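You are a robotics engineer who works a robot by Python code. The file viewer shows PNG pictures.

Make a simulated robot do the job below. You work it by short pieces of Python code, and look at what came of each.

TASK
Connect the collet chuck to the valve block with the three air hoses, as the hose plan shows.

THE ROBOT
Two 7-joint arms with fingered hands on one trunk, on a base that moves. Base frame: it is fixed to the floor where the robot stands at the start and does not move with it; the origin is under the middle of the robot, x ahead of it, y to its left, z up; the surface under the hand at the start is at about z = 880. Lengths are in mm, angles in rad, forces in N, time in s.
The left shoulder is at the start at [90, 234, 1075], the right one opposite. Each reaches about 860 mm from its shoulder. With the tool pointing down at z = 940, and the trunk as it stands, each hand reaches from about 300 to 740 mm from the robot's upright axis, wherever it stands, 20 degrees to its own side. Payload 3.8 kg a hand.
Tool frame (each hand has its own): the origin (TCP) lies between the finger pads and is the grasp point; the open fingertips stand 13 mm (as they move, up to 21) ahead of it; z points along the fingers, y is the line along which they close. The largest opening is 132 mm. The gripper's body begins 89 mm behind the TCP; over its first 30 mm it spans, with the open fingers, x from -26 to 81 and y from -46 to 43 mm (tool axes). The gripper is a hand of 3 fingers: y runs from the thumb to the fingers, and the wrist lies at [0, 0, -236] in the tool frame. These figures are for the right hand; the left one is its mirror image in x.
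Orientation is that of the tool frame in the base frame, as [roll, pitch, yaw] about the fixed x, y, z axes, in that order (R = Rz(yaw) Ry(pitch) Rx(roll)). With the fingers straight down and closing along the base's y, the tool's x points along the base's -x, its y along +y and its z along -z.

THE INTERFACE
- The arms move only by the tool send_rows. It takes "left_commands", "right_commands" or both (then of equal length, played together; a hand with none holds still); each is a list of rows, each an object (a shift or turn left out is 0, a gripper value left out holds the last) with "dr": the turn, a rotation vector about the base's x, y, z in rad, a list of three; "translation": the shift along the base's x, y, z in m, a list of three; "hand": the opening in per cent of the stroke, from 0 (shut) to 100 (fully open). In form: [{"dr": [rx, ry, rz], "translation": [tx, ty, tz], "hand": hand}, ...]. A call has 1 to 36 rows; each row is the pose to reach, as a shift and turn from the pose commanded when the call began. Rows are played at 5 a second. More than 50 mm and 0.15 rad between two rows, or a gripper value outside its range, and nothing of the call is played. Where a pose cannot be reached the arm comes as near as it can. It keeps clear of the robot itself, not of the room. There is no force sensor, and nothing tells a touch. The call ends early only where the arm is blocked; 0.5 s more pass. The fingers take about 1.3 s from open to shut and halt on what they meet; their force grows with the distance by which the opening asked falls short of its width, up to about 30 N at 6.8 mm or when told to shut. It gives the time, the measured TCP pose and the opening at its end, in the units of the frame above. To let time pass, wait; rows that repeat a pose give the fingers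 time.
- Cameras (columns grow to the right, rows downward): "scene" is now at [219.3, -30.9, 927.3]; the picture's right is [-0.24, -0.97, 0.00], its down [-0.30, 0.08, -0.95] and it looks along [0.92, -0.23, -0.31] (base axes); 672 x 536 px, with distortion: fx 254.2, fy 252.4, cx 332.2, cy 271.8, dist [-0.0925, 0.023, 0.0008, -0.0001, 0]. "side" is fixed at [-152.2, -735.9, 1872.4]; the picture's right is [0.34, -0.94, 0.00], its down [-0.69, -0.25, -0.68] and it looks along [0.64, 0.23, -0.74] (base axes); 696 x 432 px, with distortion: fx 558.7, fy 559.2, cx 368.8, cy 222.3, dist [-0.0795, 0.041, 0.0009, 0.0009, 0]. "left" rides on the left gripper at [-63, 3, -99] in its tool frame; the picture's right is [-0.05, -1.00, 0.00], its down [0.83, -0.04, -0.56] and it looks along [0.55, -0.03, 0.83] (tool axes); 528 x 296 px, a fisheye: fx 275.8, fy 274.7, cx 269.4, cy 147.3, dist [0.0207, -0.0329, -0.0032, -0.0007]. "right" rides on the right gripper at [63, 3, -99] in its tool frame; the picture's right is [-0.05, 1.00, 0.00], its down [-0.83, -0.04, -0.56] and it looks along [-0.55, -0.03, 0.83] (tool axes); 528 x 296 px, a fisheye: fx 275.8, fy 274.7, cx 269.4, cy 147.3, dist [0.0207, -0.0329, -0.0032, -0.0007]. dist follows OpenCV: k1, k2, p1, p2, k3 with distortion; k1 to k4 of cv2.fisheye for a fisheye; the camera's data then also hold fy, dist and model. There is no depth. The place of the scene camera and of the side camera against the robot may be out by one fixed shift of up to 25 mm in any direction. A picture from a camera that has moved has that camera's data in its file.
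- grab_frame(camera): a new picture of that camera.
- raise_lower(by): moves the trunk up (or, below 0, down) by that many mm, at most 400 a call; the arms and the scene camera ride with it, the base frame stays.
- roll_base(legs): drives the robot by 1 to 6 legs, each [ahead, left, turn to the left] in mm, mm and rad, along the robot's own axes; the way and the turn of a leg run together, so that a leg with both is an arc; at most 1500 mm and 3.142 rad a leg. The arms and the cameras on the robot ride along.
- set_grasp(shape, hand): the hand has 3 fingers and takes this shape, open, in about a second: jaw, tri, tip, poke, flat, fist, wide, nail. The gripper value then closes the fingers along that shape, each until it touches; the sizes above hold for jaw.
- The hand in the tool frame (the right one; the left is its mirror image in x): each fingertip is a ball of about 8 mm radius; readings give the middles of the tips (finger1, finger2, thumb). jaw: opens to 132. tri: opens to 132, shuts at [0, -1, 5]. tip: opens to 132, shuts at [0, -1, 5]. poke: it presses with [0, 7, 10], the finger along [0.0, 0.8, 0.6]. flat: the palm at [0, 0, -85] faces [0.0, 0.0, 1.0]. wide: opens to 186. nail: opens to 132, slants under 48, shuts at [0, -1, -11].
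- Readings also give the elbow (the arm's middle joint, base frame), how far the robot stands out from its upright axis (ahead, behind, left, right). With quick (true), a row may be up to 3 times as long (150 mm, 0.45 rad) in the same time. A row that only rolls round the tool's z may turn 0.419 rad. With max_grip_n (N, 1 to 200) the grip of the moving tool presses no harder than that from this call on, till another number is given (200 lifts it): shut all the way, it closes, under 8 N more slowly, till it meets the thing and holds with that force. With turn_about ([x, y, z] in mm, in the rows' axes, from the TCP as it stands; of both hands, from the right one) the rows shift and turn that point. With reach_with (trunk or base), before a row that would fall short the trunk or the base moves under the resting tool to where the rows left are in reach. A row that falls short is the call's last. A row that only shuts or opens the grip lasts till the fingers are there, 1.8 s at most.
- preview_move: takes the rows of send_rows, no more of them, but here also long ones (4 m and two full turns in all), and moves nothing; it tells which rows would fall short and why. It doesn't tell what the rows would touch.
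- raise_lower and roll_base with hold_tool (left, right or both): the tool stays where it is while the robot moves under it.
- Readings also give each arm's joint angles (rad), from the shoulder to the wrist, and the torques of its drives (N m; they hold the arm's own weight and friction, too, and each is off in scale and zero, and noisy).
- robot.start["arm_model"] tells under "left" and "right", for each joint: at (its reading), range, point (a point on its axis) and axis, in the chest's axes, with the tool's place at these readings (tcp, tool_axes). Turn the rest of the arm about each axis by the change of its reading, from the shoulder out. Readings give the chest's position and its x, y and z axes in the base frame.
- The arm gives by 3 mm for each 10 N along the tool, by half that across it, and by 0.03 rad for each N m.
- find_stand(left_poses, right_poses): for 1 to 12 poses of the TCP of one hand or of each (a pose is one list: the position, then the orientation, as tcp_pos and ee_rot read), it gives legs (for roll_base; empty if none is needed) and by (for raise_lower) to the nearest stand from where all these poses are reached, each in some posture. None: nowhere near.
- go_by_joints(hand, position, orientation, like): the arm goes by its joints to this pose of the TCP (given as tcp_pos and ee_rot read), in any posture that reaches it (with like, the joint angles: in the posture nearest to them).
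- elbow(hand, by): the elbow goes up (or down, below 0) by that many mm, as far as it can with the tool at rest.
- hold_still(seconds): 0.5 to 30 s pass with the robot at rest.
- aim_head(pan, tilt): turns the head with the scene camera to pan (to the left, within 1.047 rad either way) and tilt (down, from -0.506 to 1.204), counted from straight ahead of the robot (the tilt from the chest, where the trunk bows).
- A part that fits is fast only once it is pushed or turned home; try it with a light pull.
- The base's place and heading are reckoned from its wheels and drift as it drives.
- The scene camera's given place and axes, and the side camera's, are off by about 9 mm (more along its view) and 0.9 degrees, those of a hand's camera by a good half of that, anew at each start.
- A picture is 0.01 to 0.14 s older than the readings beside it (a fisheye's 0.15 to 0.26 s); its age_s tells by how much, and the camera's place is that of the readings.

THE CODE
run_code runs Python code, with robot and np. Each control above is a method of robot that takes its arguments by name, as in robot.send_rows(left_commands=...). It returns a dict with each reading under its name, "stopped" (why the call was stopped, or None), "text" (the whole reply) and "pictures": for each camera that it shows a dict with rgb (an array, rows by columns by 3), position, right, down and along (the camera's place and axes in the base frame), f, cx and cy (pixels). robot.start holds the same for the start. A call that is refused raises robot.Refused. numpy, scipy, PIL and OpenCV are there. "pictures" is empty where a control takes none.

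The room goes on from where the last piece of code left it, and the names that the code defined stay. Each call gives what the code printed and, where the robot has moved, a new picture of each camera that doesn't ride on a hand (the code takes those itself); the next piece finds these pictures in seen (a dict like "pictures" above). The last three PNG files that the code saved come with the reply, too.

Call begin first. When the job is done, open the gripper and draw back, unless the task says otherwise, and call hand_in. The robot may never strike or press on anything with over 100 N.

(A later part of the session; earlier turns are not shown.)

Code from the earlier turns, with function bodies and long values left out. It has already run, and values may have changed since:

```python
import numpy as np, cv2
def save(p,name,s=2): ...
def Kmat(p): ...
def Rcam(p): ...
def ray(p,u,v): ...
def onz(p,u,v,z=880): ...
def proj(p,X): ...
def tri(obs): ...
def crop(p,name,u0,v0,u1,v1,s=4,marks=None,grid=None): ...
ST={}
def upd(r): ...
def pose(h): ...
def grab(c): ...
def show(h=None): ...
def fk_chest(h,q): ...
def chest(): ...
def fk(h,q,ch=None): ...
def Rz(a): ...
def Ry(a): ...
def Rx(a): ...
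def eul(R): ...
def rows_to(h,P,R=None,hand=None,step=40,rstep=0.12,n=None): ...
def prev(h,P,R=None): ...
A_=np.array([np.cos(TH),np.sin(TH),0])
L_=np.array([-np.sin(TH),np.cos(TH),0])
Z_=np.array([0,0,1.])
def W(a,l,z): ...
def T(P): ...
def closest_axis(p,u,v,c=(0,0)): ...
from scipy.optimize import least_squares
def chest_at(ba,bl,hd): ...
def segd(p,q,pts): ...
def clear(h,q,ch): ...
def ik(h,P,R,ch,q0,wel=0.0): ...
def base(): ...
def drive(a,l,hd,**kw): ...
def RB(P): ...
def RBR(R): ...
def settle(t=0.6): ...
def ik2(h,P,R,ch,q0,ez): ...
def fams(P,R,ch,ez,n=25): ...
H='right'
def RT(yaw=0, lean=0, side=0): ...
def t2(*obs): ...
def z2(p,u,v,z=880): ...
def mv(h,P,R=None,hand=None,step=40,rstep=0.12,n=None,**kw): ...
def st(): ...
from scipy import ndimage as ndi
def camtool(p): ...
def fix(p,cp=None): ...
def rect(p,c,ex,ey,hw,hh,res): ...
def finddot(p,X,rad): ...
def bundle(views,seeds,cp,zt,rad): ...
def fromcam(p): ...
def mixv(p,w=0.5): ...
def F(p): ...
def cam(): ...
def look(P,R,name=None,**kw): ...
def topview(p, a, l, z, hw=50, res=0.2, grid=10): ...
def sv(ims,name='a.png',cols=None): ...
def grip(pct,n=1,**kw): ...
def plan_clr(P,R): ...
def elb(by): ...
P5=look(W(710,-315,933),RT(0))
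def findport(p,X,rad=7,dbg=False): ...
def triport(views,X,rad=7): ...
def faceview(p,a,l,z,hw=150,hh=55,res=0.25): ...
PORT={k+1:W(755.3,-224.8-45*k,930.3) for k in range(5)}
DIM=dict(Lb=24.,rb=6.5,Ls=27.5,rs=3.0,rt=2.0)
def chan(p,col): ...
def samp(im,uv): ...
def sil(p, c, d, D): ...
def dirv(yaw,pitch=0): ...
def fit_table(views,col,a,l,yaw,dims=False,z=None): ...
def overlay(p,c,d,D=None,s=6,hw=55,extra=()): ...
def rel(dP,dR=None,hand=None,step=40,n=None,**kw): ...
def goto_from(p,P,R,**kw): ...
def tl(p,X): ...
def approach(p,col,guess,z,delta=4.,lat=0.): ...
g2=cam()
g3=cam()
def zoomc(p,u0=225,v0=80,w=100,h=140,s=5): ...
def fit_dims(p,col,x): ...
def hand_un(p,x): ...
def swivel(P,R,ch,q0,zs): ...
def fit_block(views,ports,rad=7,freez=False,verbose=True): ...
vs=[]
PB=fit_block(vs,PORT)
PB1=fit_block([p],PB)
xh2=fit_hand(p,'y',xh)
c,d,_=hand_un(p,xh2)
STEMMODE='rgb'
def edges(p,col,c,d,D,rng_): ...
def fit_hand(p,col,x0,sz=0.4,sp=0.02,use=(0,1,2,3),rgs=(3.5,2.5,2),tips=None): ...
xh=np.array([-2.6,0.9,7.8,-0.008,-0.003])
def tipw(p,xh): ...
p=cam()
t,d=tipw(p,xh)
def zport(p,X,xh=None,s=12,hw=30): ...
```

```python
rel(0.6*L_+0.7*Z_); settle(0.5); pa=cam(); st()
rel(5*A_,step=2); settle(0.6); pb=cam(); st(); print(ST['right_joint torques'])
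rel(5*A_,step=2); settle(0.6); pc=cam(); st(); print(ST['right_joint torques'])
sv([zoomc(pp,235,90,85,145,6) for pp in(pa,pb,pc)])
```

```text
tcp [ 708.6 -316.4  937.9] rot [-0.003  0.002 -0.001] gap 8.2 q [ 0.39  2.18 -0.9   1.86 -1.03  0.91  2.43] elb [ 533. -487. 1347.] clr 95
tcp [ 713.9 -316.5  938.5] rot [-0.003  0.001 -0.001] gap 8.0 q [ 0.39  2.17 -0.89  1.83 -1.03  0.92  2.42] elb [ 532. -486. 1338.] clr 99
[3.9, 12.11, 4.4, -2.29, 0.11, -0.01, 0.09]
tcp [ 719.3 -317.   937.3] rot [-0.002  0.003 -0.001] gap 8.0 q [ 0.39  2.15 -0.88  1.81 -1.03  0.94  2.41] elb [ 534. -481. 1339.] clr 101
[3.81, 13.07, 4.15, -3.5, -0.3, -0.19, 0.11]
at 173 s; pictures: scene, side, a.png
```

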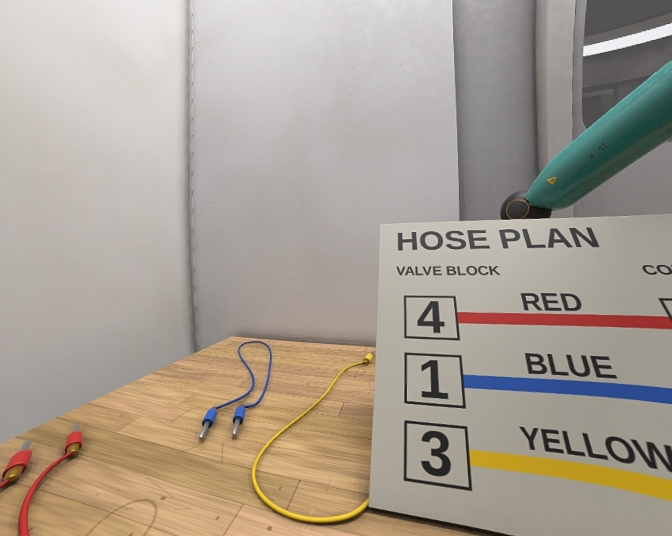

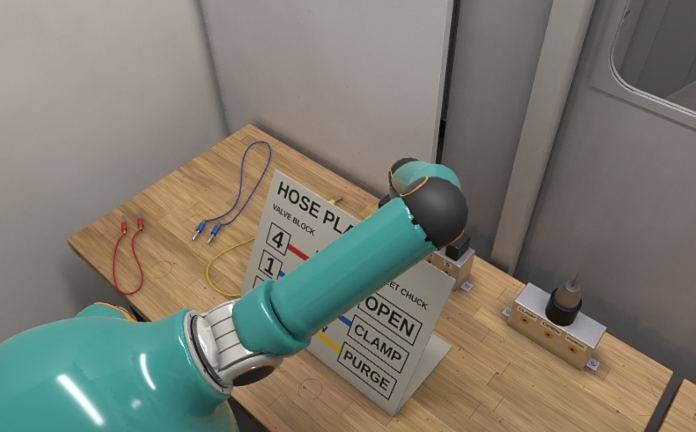

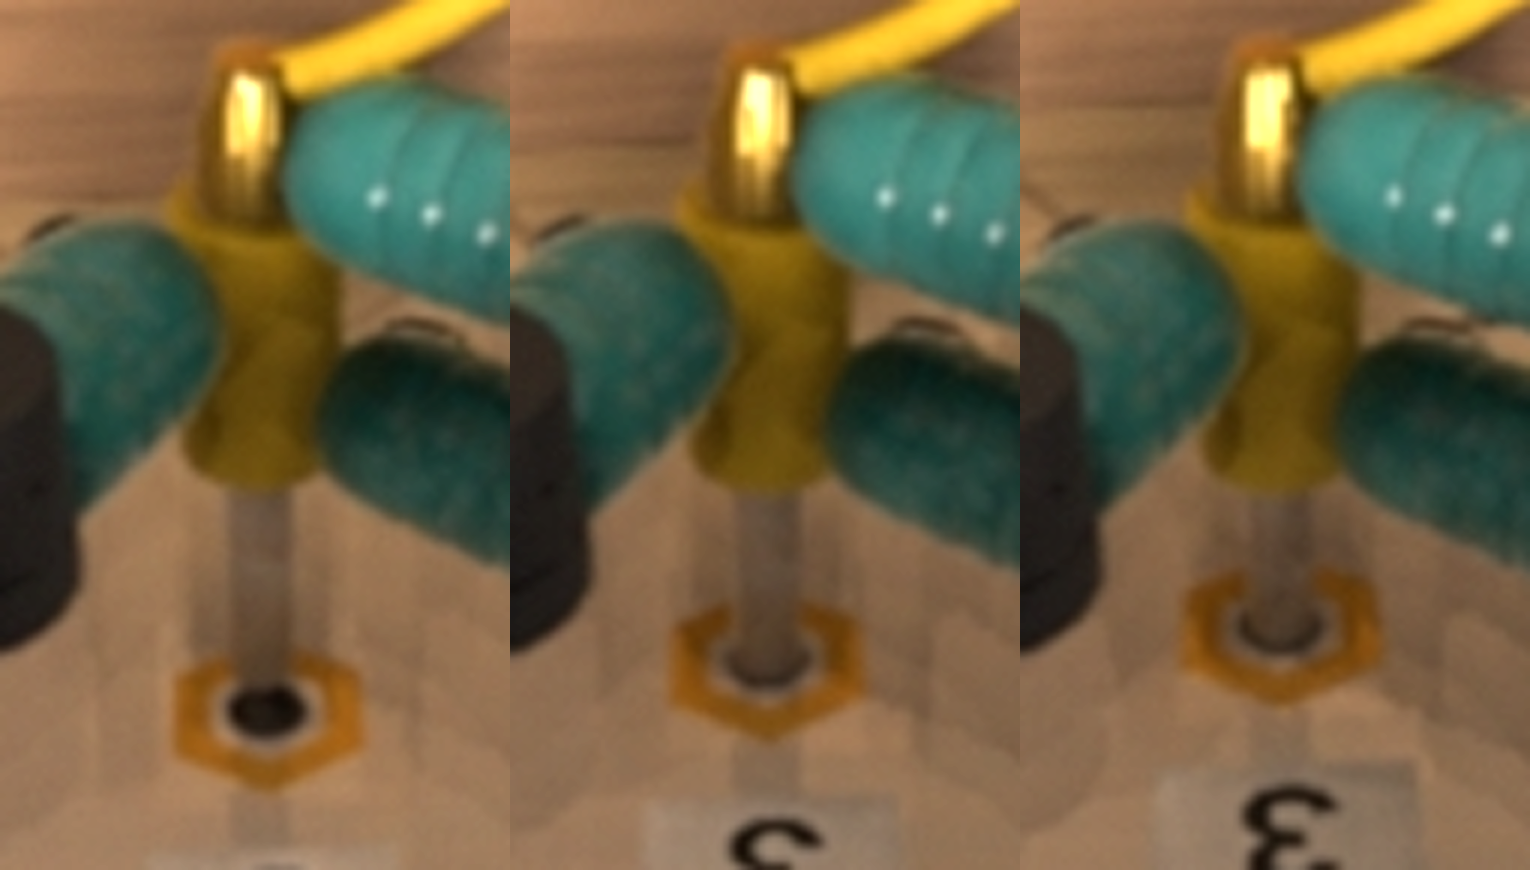

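```python
TAU0=np.array([3.9,12.11,4.4,-2.29,0.1,-0.01,0.09])
def force():
    p,R,pts,axs=fk(H,ST['right_joint angles']); tau=np.array(ST['right_joint torques'])-TAU0
    J=np.array([np.cross(axs[i],p+R[:,2]*7-pts[i])/1000 for i in range(7)])
    w=np.array([0.15,0.15,0.2,0.4,3,3,0]); Fv=np.linalg.lstsq(np.vstack([J*w[:,None],0.01*np.eye(3)]),np.r_[tau*w,0,0,0],rcond=None)[0]
    return T(Fv).round(1)   # force the hand applies, table axes
print(force())
ims=[]
for i in range(3):
    rel(3*A_,step=1.5); settle(0.6); pp=cam(); print(T(pp['tcp']).round(1),'F',force(),ST['right_joint torques'],ST['right_finger_gap']); ims.append(zoomc(pp,235,90,85,145,6))
    if force()[0]>15: break
sv(ims); save(pp,'b.png')
```

```text
[ 2.  -0.8  0.8]
[ 720.8 -317.2  939.5] F [ 2.6 -0.2  1. ] [4.32, 12.85, 4.54, -3.68, -0.3, -0.38, 0.1] 7.3
[ 722.5 -315.8  938.7] F [ 5.4 -0.2  1.3] [4.74, 13.44, 4.79, -4.98, -0.7, -0.86, 0.1] 6.7
[ 724.6 -316.2  938.5] F [ 6.9 -0.2  0. ] [4.68, 13.27, 4.67, -5.41, -0.94, -1.11, 0.11] 6.8
at 178 s; pictures: scene, side, a.png, b.png
```

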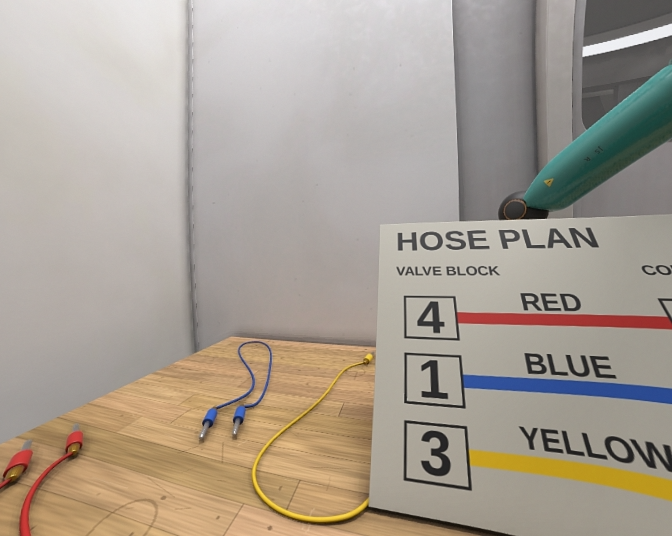

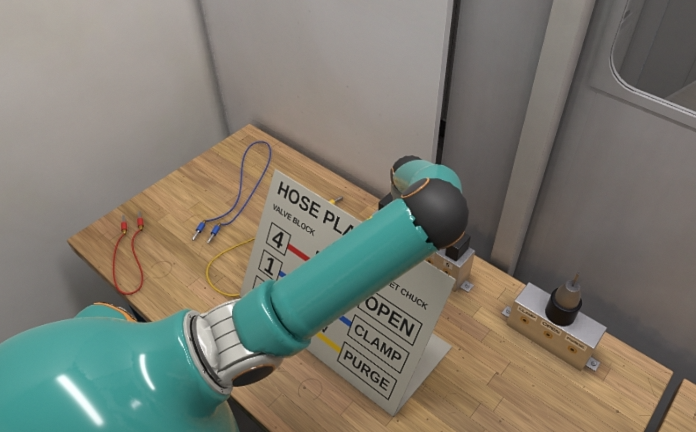

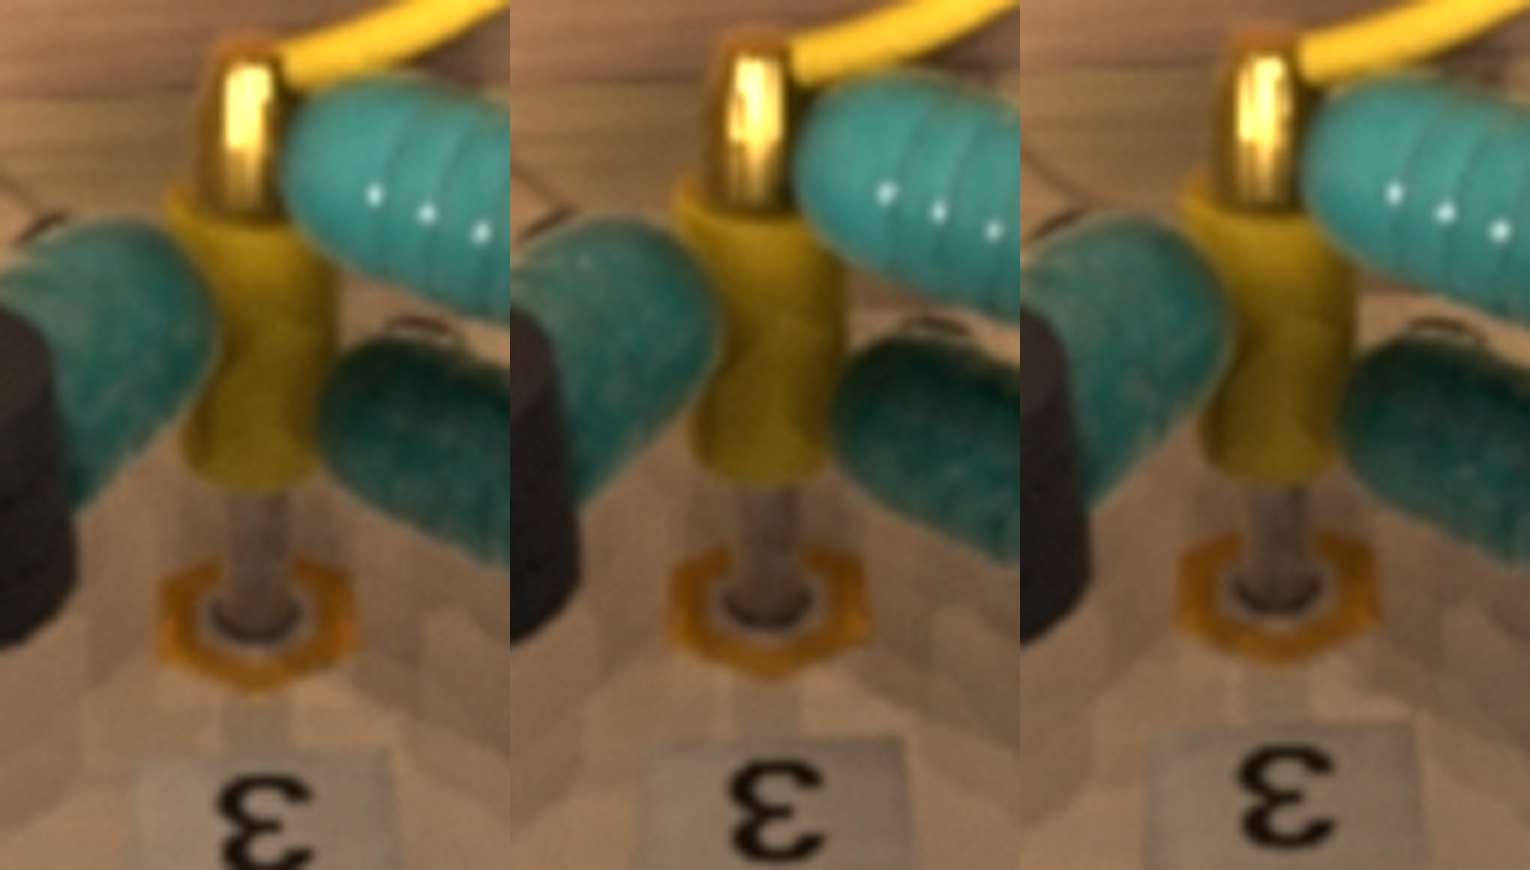

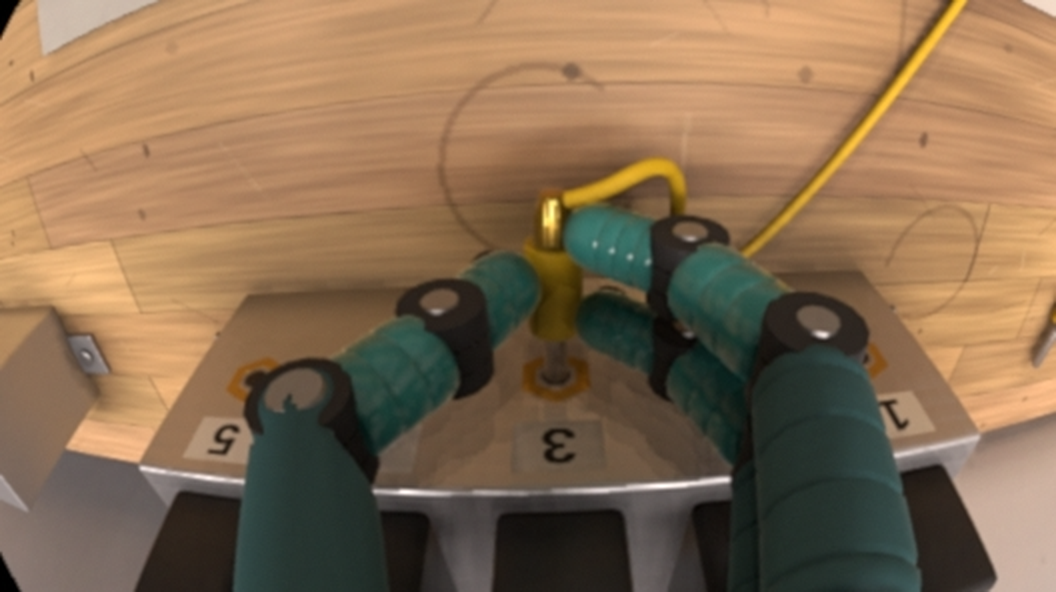

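```python
grip(0,max_grip_n=30); settle(0.5); print(ST['right_finger_gap'],ST['right_fingertips'],force())
ims=[]
for i in range(3):
    rel(3*A_,step=1.5); settle(0.6); pp=cam(); print(T(pp['tcp']).round(1),'F',force(),ST['right_joint torques'],ST['right_finger_gap'],ST['right_fingertips']); ims.append(zoomc(pp,235,90,85,145,6))
    if force()[0]>20: break
sv(ims); save(pp,'b.png'); st()
```

```text
6.4 [[11.6, 10.7, 5.2], [-11.5, 13.3, 4.8], [0.3, -11.2, 4.3]] [ 6.4 -0.   0.2]
[ 727.  -315.4  939.5] F [ 8.1 -0.2 -0.4] [4.63, 13.43, 4.78, -5.75, -1.11, -1.31, 0.14] 6.0 [[11.6, 10.7, 5.2], [-11.5, 13.3, 4.8], [0.3, -11.2, 4.3]]
[ 728.5 -316.5  940. ] F [ 9.8  0.7 -1.4] [4.9, 13.49, 4.96, -6.13, -1.24, -1.77, 0.13] 6.1 [[11.6, 10.7, 5.2], [-11.5, 13.3, 4.8], [0.3, -11.2, 4.3]]
[ 733.7 -316.4  941.9] F [ 7.1  0.7 -2.6] [4.46, 12.38, 4.66, -4.73, -0.85, -1.32, 0.06] 5.9 [[11.8, 10.8, 5.4], [-11.7, 12.2, 4.8], [0.3, -12.1, 4.2]]
tcp [ 732.7 -316.7  940.5] rot [-0.004  0.006 -0.001] gap 5.9 q [ 0.39  2.12 -0.86  1.74 -1.03  0.99  2.39] elb [ 540. -484. 1333.] clr 107
at 183 s; pictures: scene, side, a.png, b.png
```

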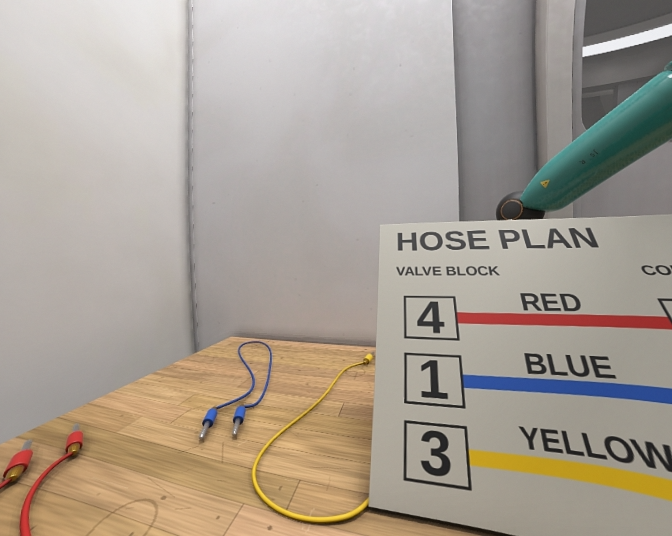

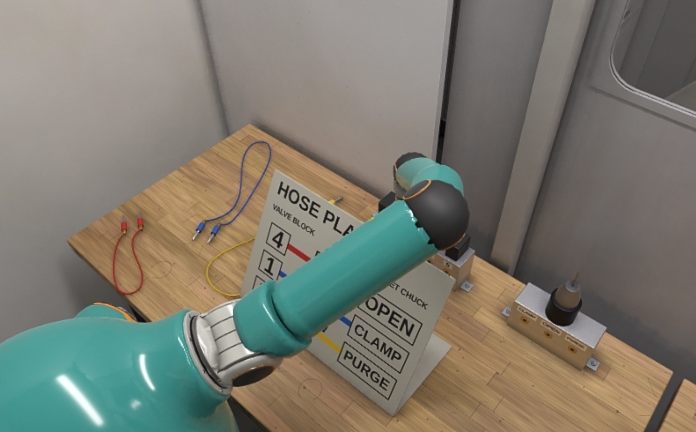

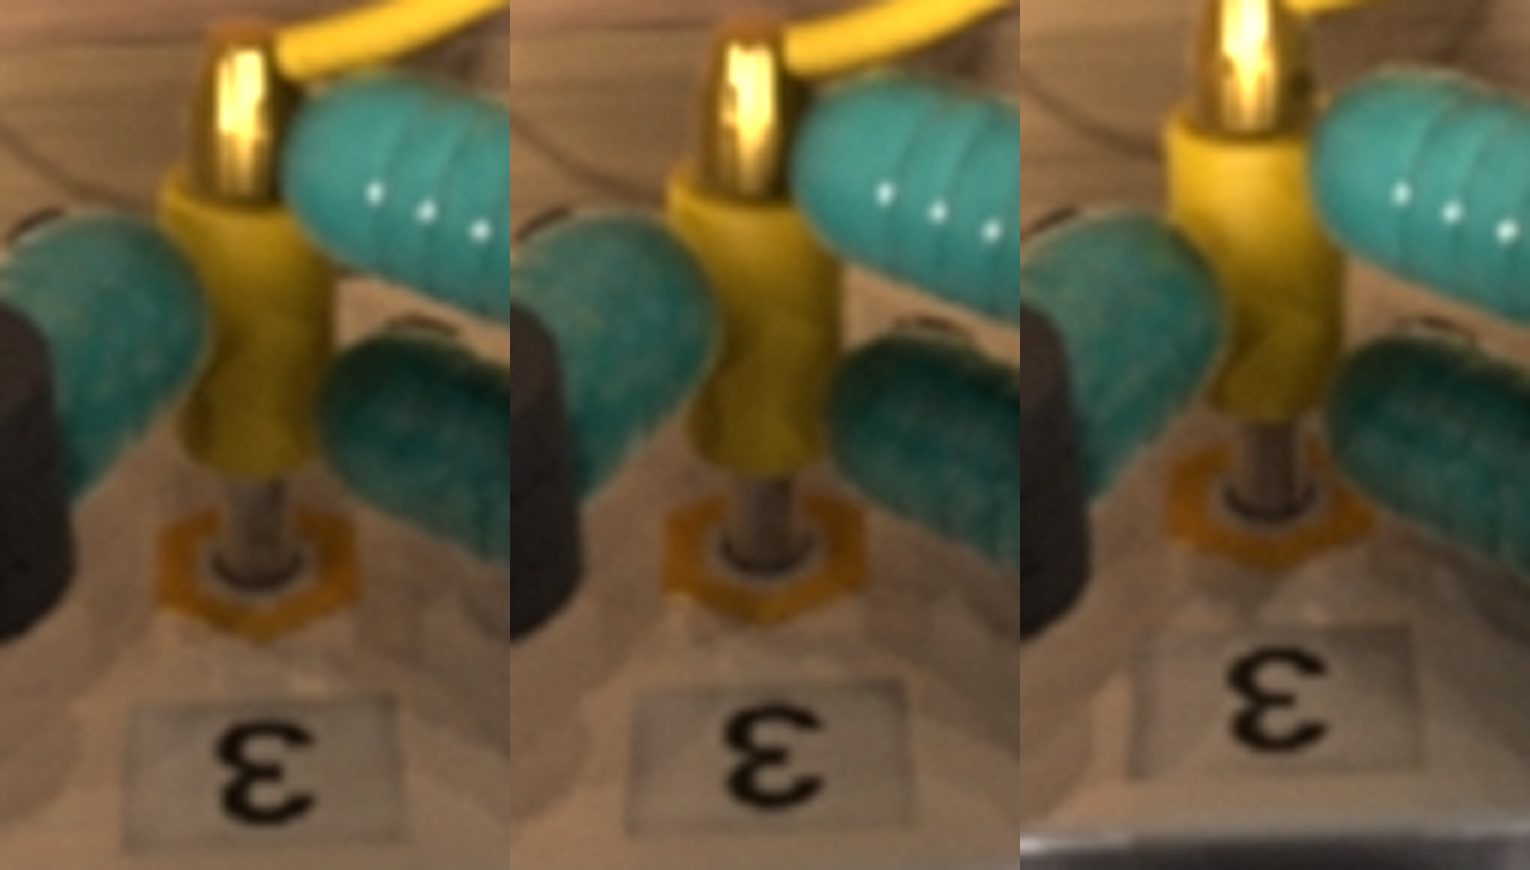

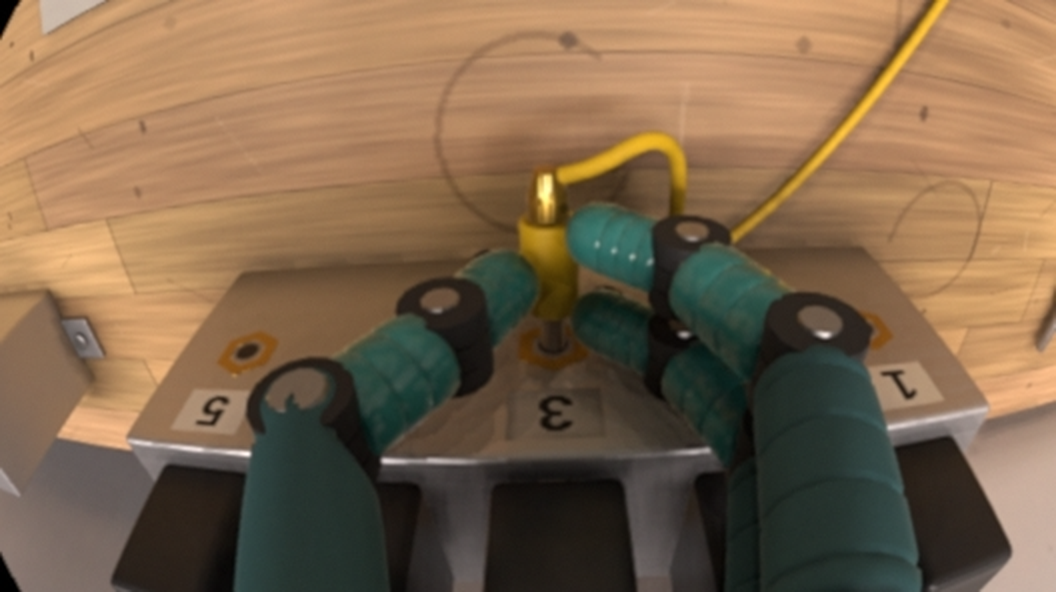

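```python
def fit_depth(p,X,col,dep0,rgs=(6,3,2)):
    # plug on the port axis; X port centre. returns inserted depth
    x=np.array([dep0,0,0.])
    un=lambda x:(X+A_*x[0]-dirv(x[2],0)*41+L_*x[1],dirv(x[2],0),DIM)
    for rg in rgs:
        E,n,w,K=edges(p,col,*un(x),rg); w=w*np.isin(K,(0,2))
        s=least_squares(lambda y:np.r_[w*((proj(p,sil(p,*un(y))[0])-E)*n).sum(1)/0.5,y[1]/2,y[2]/0.03,(y-x)*.01],x,loss='soft_l1'); x=s.x
    return x,un(x)
def port_ref(p,ports,k,rad=5):
    b=fit_block([p],ports,rad); return None if b is None else b[k]
rel(-3*A_,step=1.5); settle(0.5); print(force())
grip(20); settle(0.6); print(force(),ST['right_finger_gap'])
rel(-12*A_,step=4); settle(0.7); p=cam(); st(); print(force())
X=port_ref(p,PB,3); print(T(X))
x,m=fit_depth(p,X,'y',14); print(x)
sv([overlay(p,*m,extra=[X])]); save(p,'b.png')
```

```text
[ 2.3  0.3 -3.6]
[ 0.2 -0.1  1.8] 25.9
tcp [ 722.8 -316.3  937.8] rot [-0.002  0.003 -0.001] gap 25.9 q [ 0.38  2.15 -0.87  1.79 -1.03  0.95  2.41] elb [ 536. -485. 1337.] clr 103
[ 0.1 -0.1  1.6]
block shift [-0.771  0.877 -0.     0.   ] obs [(0, 3)] res [-0.  0.]
[ 755.271 -315.194  930.264]
[17.789 -0.764  0.001]
at 188 s; pictures: scene, side, a.png, b.png
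```

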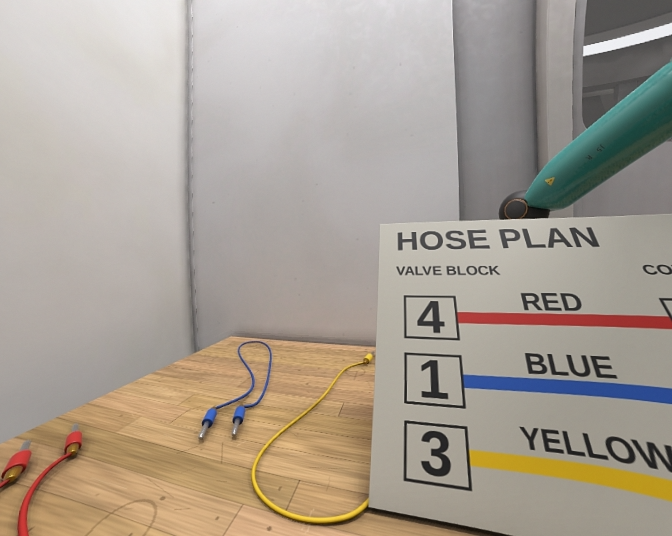

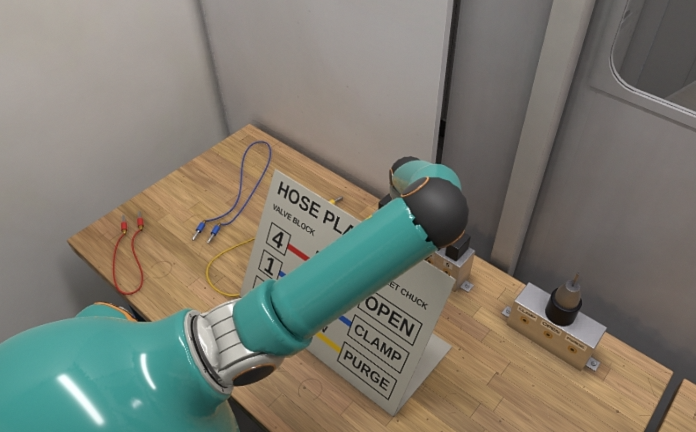

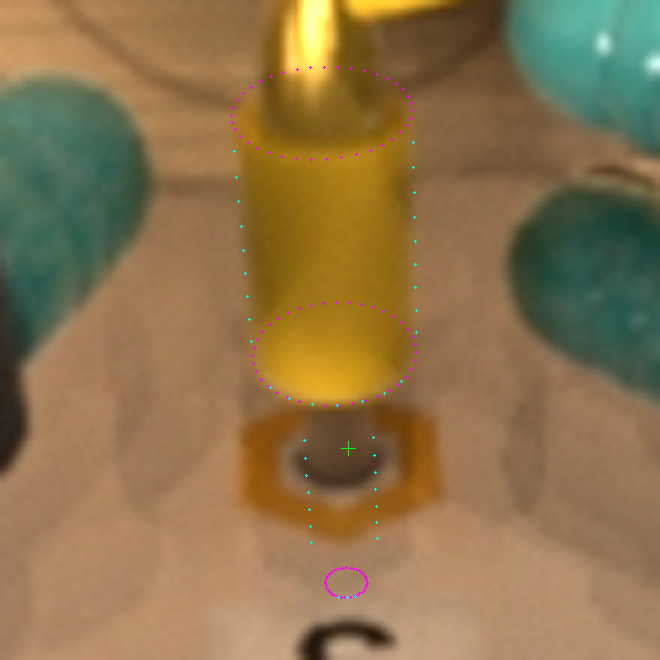

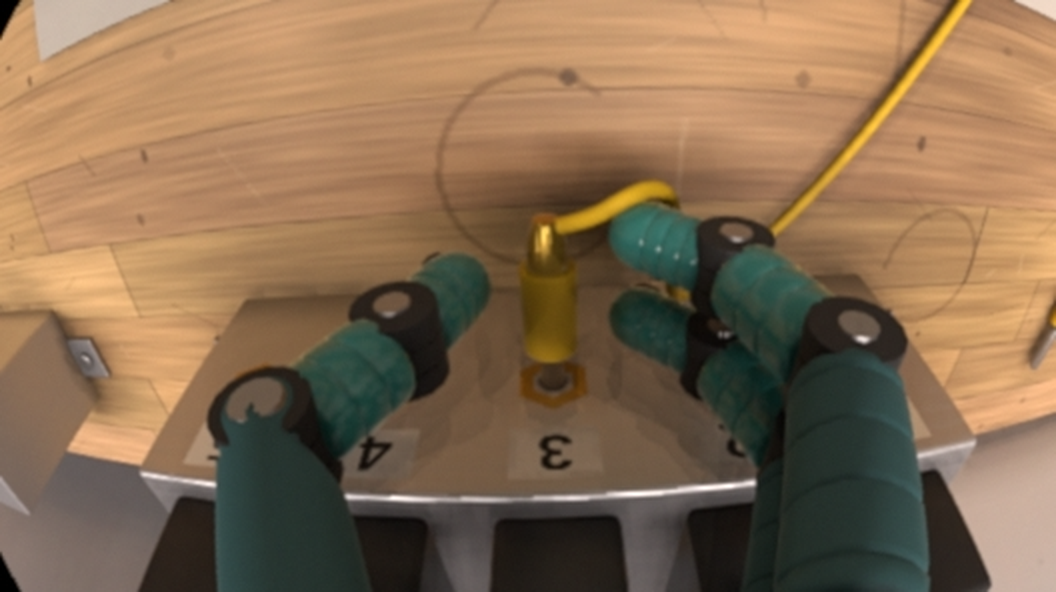

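```python
def findhex(p,X,rad=6,dbg=False):
    res=0.2; im,P,uv=rect(p,X,-L_,-Z_,rad+13,rad+13,res)
    f=ndi.gaussian_filter(im.astype(float),(1.5,1.5,0)); S=f.sum(2)+10
    o=(f[...,0]-f[...,2])/S
    bad=(f[...,1]>0.76*f[...,0])&((f[...,2]<0.35*f[...,0])|(f[...,1]>f[...,0]))|(uv[...,0]<0)|(uv[...,0]>527)|(uv[...,1]>295)
    bad=ndi.binary_dilation(bad,iterations=5)
    gy,gx=np.gradient(o); gx[bad]=0; gy[bad]=0
    pts=[];nr=[]
    for k in range(6):
        an=k*np.pi/3; n=np.array([np.cos(an),np.sin(an)]); t=np.array([-n[1],n[0]])
        for s in np.linspace(-3.5,3.5,8):
            q=9.0*n+s*t
            if q[1]>3 and abs(q[0])<7.5: continue
            pts.append(q); nr.append(n)
    pts=np.array(pts);nr=np.array(nr); c0=(rad+13)/res
    def score(dx,dy):
        co=[c0+(pts[:,1]+dy)/res,c0+(pts[:,0]+dx)/res]
        return -(ndi.map_coordinates(gx,co,order=1)*nr[:,0]+ndi.map_coordinates(gy,co,order=1)*nr[:,1]).mean()
    g=np.arange(-rad,rad+.01,0.5); sc=np.array([[score(x,y) for x in g] for y in g]); i,j=np.unravel_index(sc.argmax(),sc.shape)
    g2=np.arange(-.6,.61,0.1); sc=np.array([[score(g[j]+x,g[i]+y) for x in g2] for y in g2]); i2,j2=np.unravel_index(sc.argmax(),sc.shape)
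    Xn=X-L_*(g[j]+g2[j2])-Z_*(g[i]+g2[i2])
    if dbg: print('hex',sc.max(),T(Xn))
    return proj(p,Xn)[0],sc.max()
def hexpos(p,X):
    uv,s=findhex(p,X); return onz(p,uv[0],uv[1],X[2])
print(findhex(P5,PORT[3],dbg=True),findport(P5,PORT[3]))
X=hexpos(p,PB[3]); x,m=fit_depth(p,X,'y',15); print(T(X),x,'in tool',tl(p,m[0]))
sv([overlay(p,*m,extra=[X])])
tgt=np.array([-7,0,4.5]); rel(p['Rt']@(tl(p,m[0])-tgt),step=3); settle(0.6); p=cam()
X=hexpos(p,PB[3]); x,m=fit_depth(p,X,'y',15); print(T(X),x,'in tool',tl(p,m[0]),force())
grip(0,max_grip_n=30); settle(0.7); p2=cam(); print(ST['right_finger_gap'],ST['right_fingertips'],force())
sv([zoomc(pp,235,90,85,145,6) for pp in(p,p2)],'b.png')
```

```text
hex 0.028108148259574625 [ 755.3 -315.2  931.2]
(array([276.971, 208.214]), np.float64(0.028108148259574625)) [276.984 208.506]
[ 756.505 -316.08   930.264] [16.638  0.097 -0.001] in tool [-8.912 -0.382  7.661]
[ 756.506 -314.679  930.264] [16.479 -0.226 -0.004] in tool [-7.549 -0.526  6.045] [ 0.2 -0.   1.7]
7.6 [[11.8, 6.8, 5.8], [-12.3, 9.8, 3.4], [-0.1, -13.6, 3.1]] [ 0.5 -1.6  1.5]
at 191 s; pictures: scene, side, a.png, b.png
```

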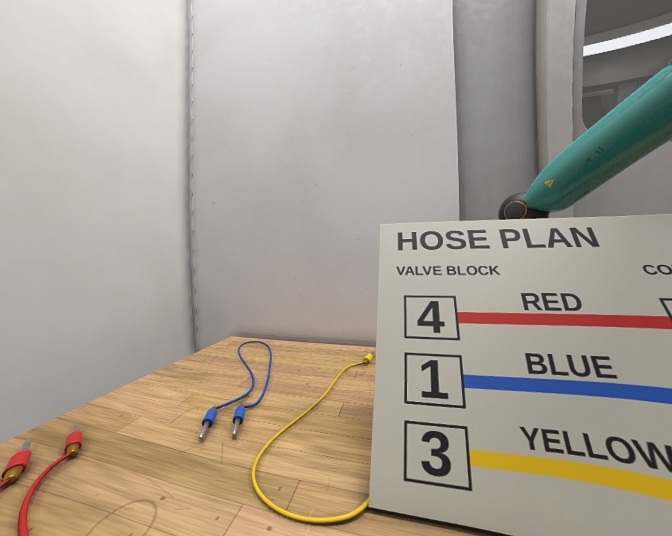

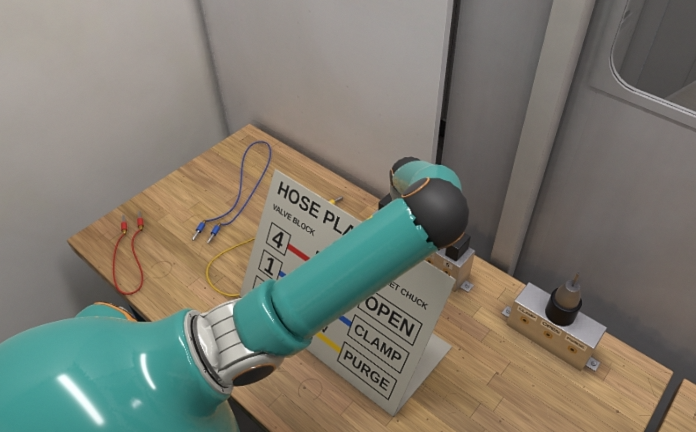

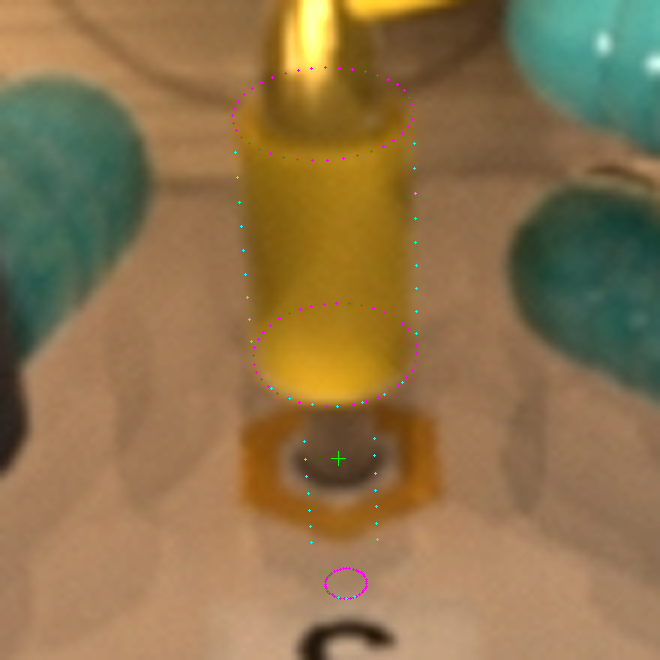

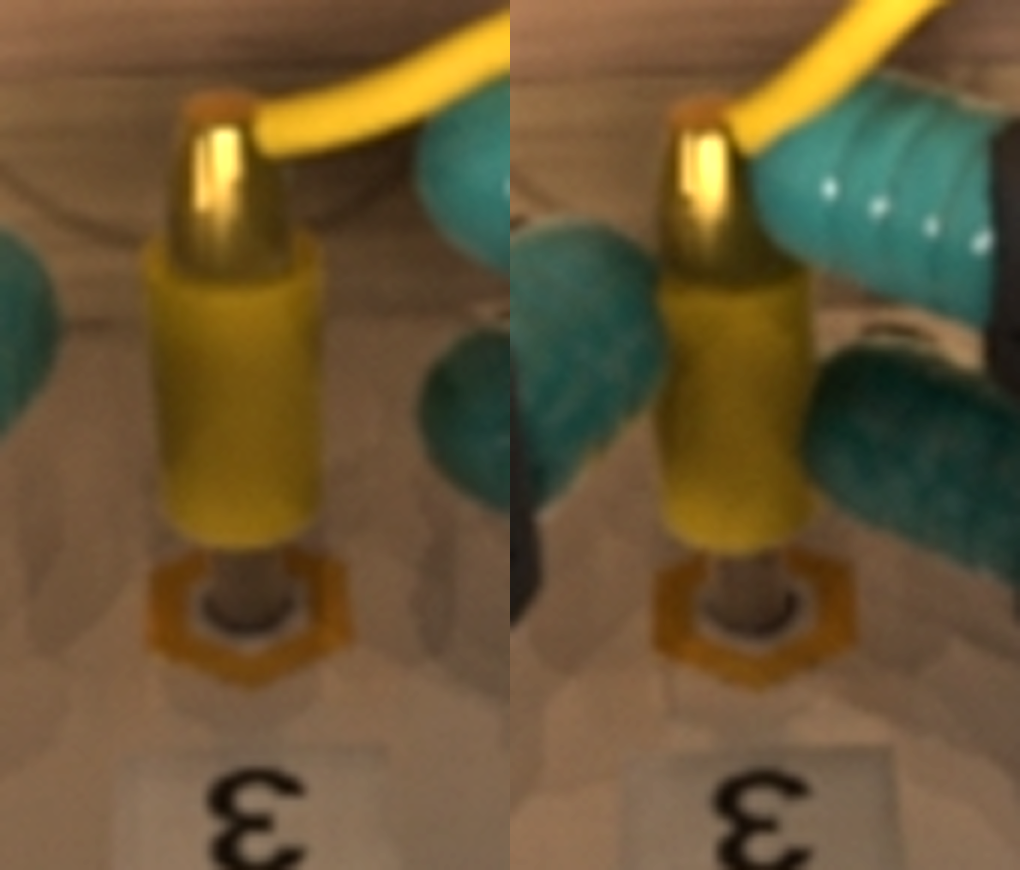

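```python
def depth(p,X0,col,d0):
    X=hexpos(p,X0); x,m=fit_depth(p,X,col,d0,rgs=(5,3,2)); return x,m,X
rel(1.5*L_); settle(0.5); print(force())
ims=[]; dep=16.5
for i in range(6):
    rel(3*A_,step=1.5); settle(0.6); pp=cam(); x,m,X=depth(pp,PB[3],'y',dep); dep=x[0]
    Fv=force(); print(T(pp['tcp']).round(1),'F',Fv,'depth',x.round(2),'in tool',tl(pp,m[0]).round(1),ST['right_finger_gap']); ims.append(zoomc(pp,235,90,85,145,4))
    if Fv[0]>20 or T(pp['tcp'])[0]>732: break
sv(ims)
```

```text
[ 2.2  1.1 -0. ]
[ 724.7 -315.4  935.1] F [5.6 1.4 0.7] depth [16.31  2.84  0.08] in tool [-6.5 -2.   4.8] 8.0
[ 725.3 -314.5  935.4] F [7.8 0.7 0.8] depth [17.03  3.18  0.09] in tool [-6.7 -1.8  5.1] 8.0
[ 726.1 -314.   936.1] F [10.1  0.7 -0.5] depth [17.36  2.66  0.08] in tool [-7.1 -1.9  5.7] 8.0
[ 728.6 -314.5  935.3] F [13.6  0.4  0.4] depth [18.97  2.84  0.08] in tool [-6.4 -1.8  5. ] 8.0
[ 732.8 -313.9  935.4] F [12.   1.2 -0.5] depth [197.66  -0.    -0.  ] in tool [-180.2   -0.9    3.4] 8.0
at 198 s; pictures: scene, side, a.png
```

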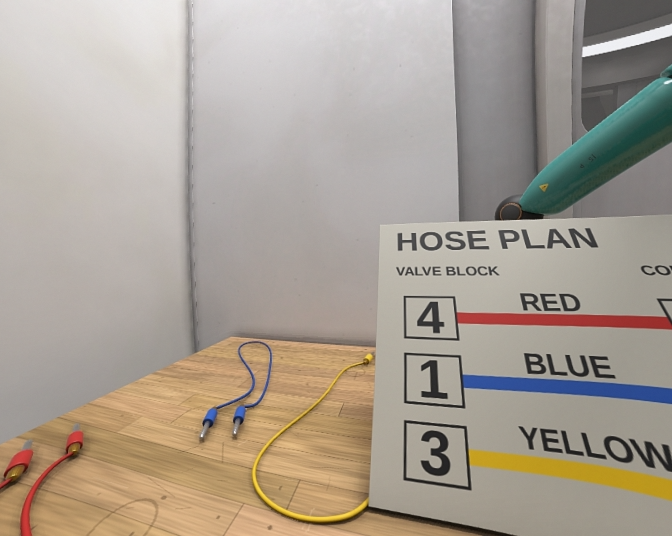

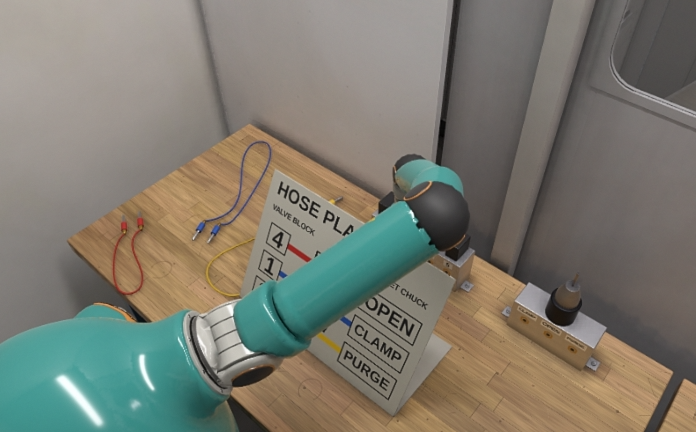

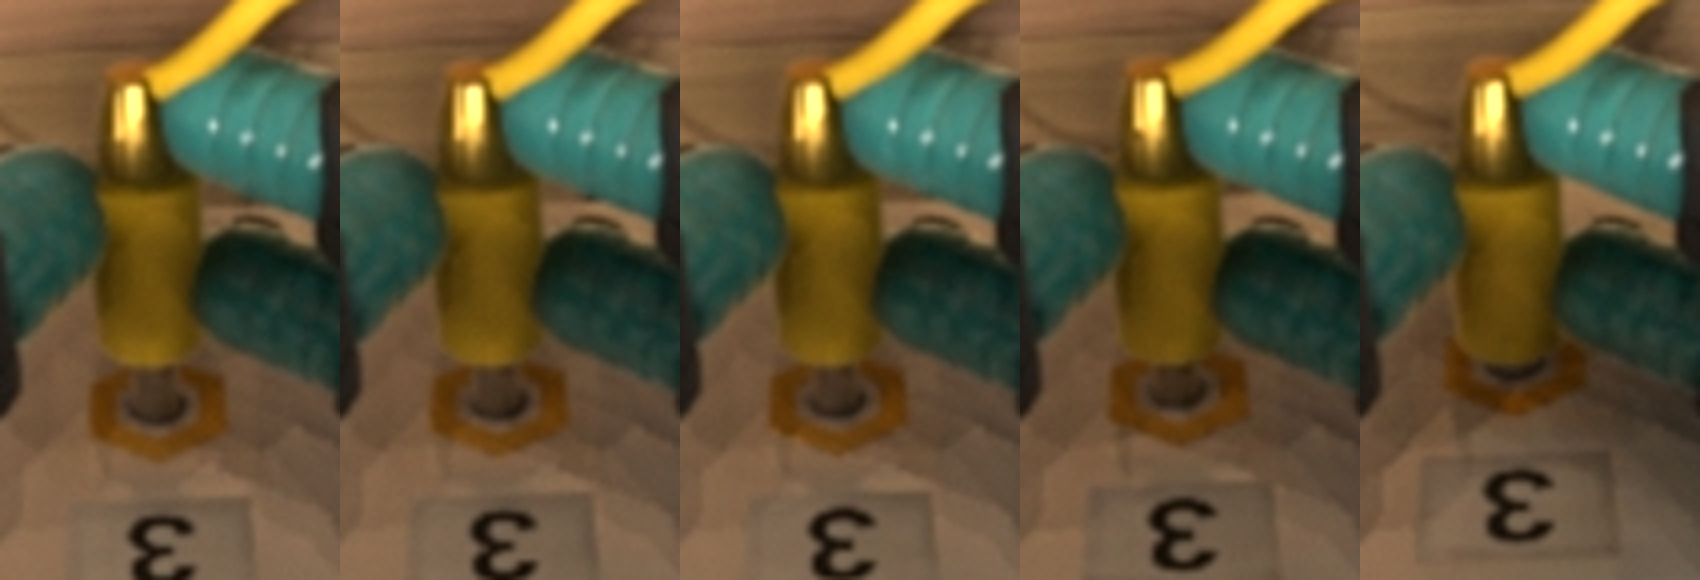

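```python
def fit_depth(p,X,col,dep0,rgs=(6,3,2)):
    x=np.array([dep0,0,0.]); x0=x.copy()
    un=lambda x:(X+A_*(x[0]-41)+L_*x[1],dirv(x[2],0),DIM)
    for rg in rgs:
        E,n,w,K=edges(p,col,*un(x),rg); w=w*np.isin(K,(0,2))
        s=least_squares(lambda y:np.r_[w*((proj(p,sil(p,*un(y))[0])-E)*n).sum(1)/0.5,y[1]/2,y[2]/0.03,(y[0]-x0[0])/6],x,loss='soft_l1'); x=s.x
    return x,un(x)
ims=[]; dep=24
for s_ in(-4,-4,-4,-3):
    rel(s_*A_,step=2); settle(0.6); pp=cam(); x,m,X=depth(pp,PB[3],'y',dep)
    Fv=force(); print(T(pp['tcp']).round(1),'F',Fv,'depth',x.round(2),'in tool',tl(pp,m[0]).round(1),ST['right_finger_gap']); ims.append(overlay(pp,*m,s=4,extra=[X]))
    if Fv[0]<-4.5: break
sv(ims)
```

```text
[ 732.5 -314.3  935.4] F [5.3 1.2 1.4] depth [24.47 -0.28  0.1 ] in tool [-6.6 -1.8  5.1] 7.7
[ 731.4 -314.1  936. ] F [-2.2  1.5 -0.2] depth [24.22 -0.25  0.05] in tool [-7.8 -2.   5.8] 7.7
[ 731.4 -314.1  936.2] F [-6.4  0.7 -1.2] depth [24.25 -0.16  0.06] in tool [-8.3 -1.8  6. ] 7.8
at 202 s; pictures: scene, side, a.png
```

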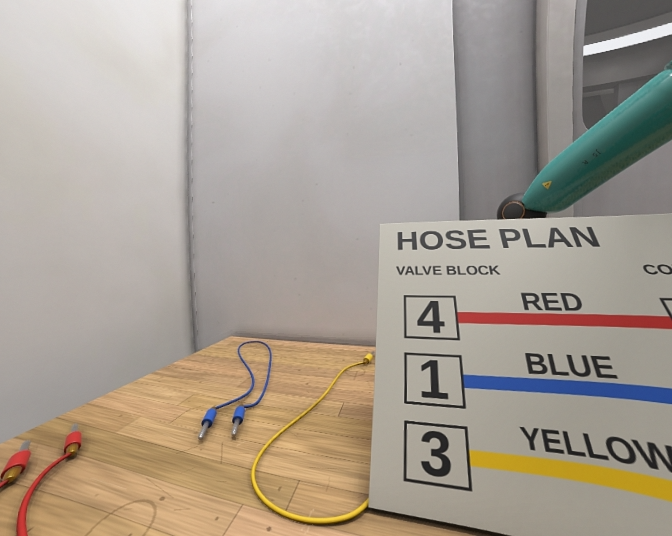

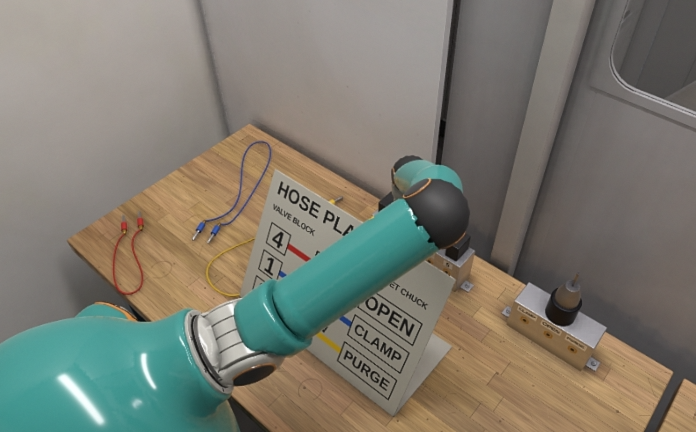

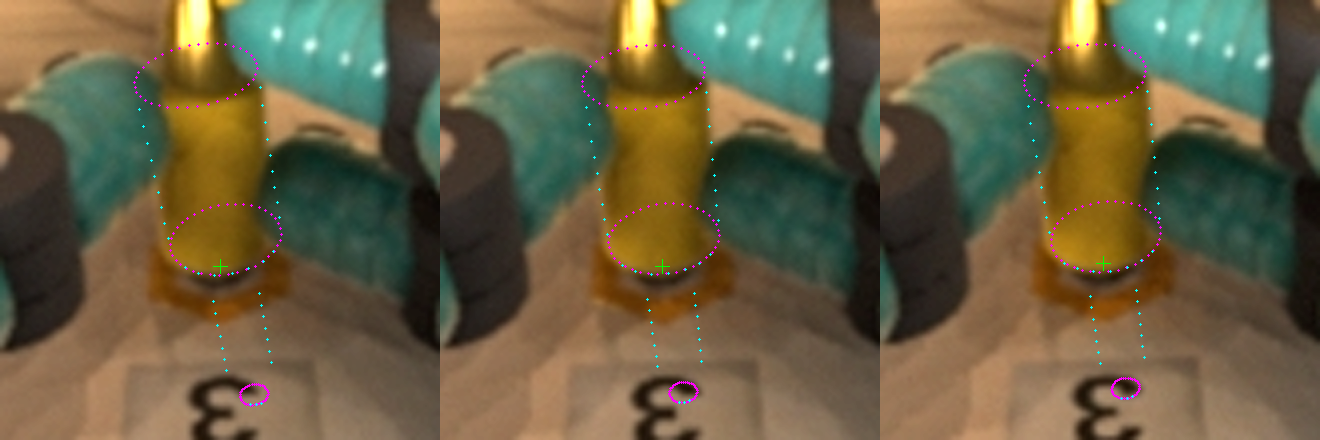

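```python
rel(5*A_,step=2); settle(0.5); print(force())
grip(20); settle(0.6); rel(-6*A_,step=3); settle(0.6); p=cam(); x,m,X=depth(p,PB[3],'y',24); print(x,T(X),force(),ST['right_fingertips'])
i1=overlay(p,*m,extra=[X],s=5)
rel([0,0,22],step=8)
th=np.array(ST['right_fingertips'][2]); th=np.array([0,th[1],4.2])
tail=m[0]-26*A_
p=cam(); P=tail-13*A_-RT(0)@th; print(T(P))
rel((P-p['tcp'])*[1,1,0],step=10); rel([0,0,(P-p['tcp'])[2]],step=8); settle(0.7); p=cam(); st(); print(force())
x,m,X=depth(p,PB[3],'y',24); print(x,T(X),'tail in tool',tl(p,m[0]-26*A_),th)
sv([i1,overlay(p,*m,extra=[X,m[0]-26*A_,p['tcp']+p['Rt']@th],s=5)]); save(p,'b.png')
```

```text
[-2.1 -0.3 -0.9]
[24.565  0.384 -0.013] [ 756.791 -315.891  930.264] [-0.7  0.7  1.5] [[11.9, 20.3, 5.1], [-12.0, 20.2, 5.9], [-0.4, -22.2, 3.6]]
[ 701.356 -293.307  934.464]
tcp [ 701.6 -293.6  934.3] rot [-0.003  0.002  0.002] gap 26.4 q [ 0.35  2.14 -0.79  1.87 -1.09  0.94  2.53] elb [ 537. -482. 1337.] clr 91
[0.2 0.  0.9]
[25.525 -0.145  0.002] [ 754.565 -315.676  930.264] tail in tool [-11.538 -23.203   4.341] [  0.  -22.2   4.2]
at 210 s; pictures: scene, side, a.png, b.png
```

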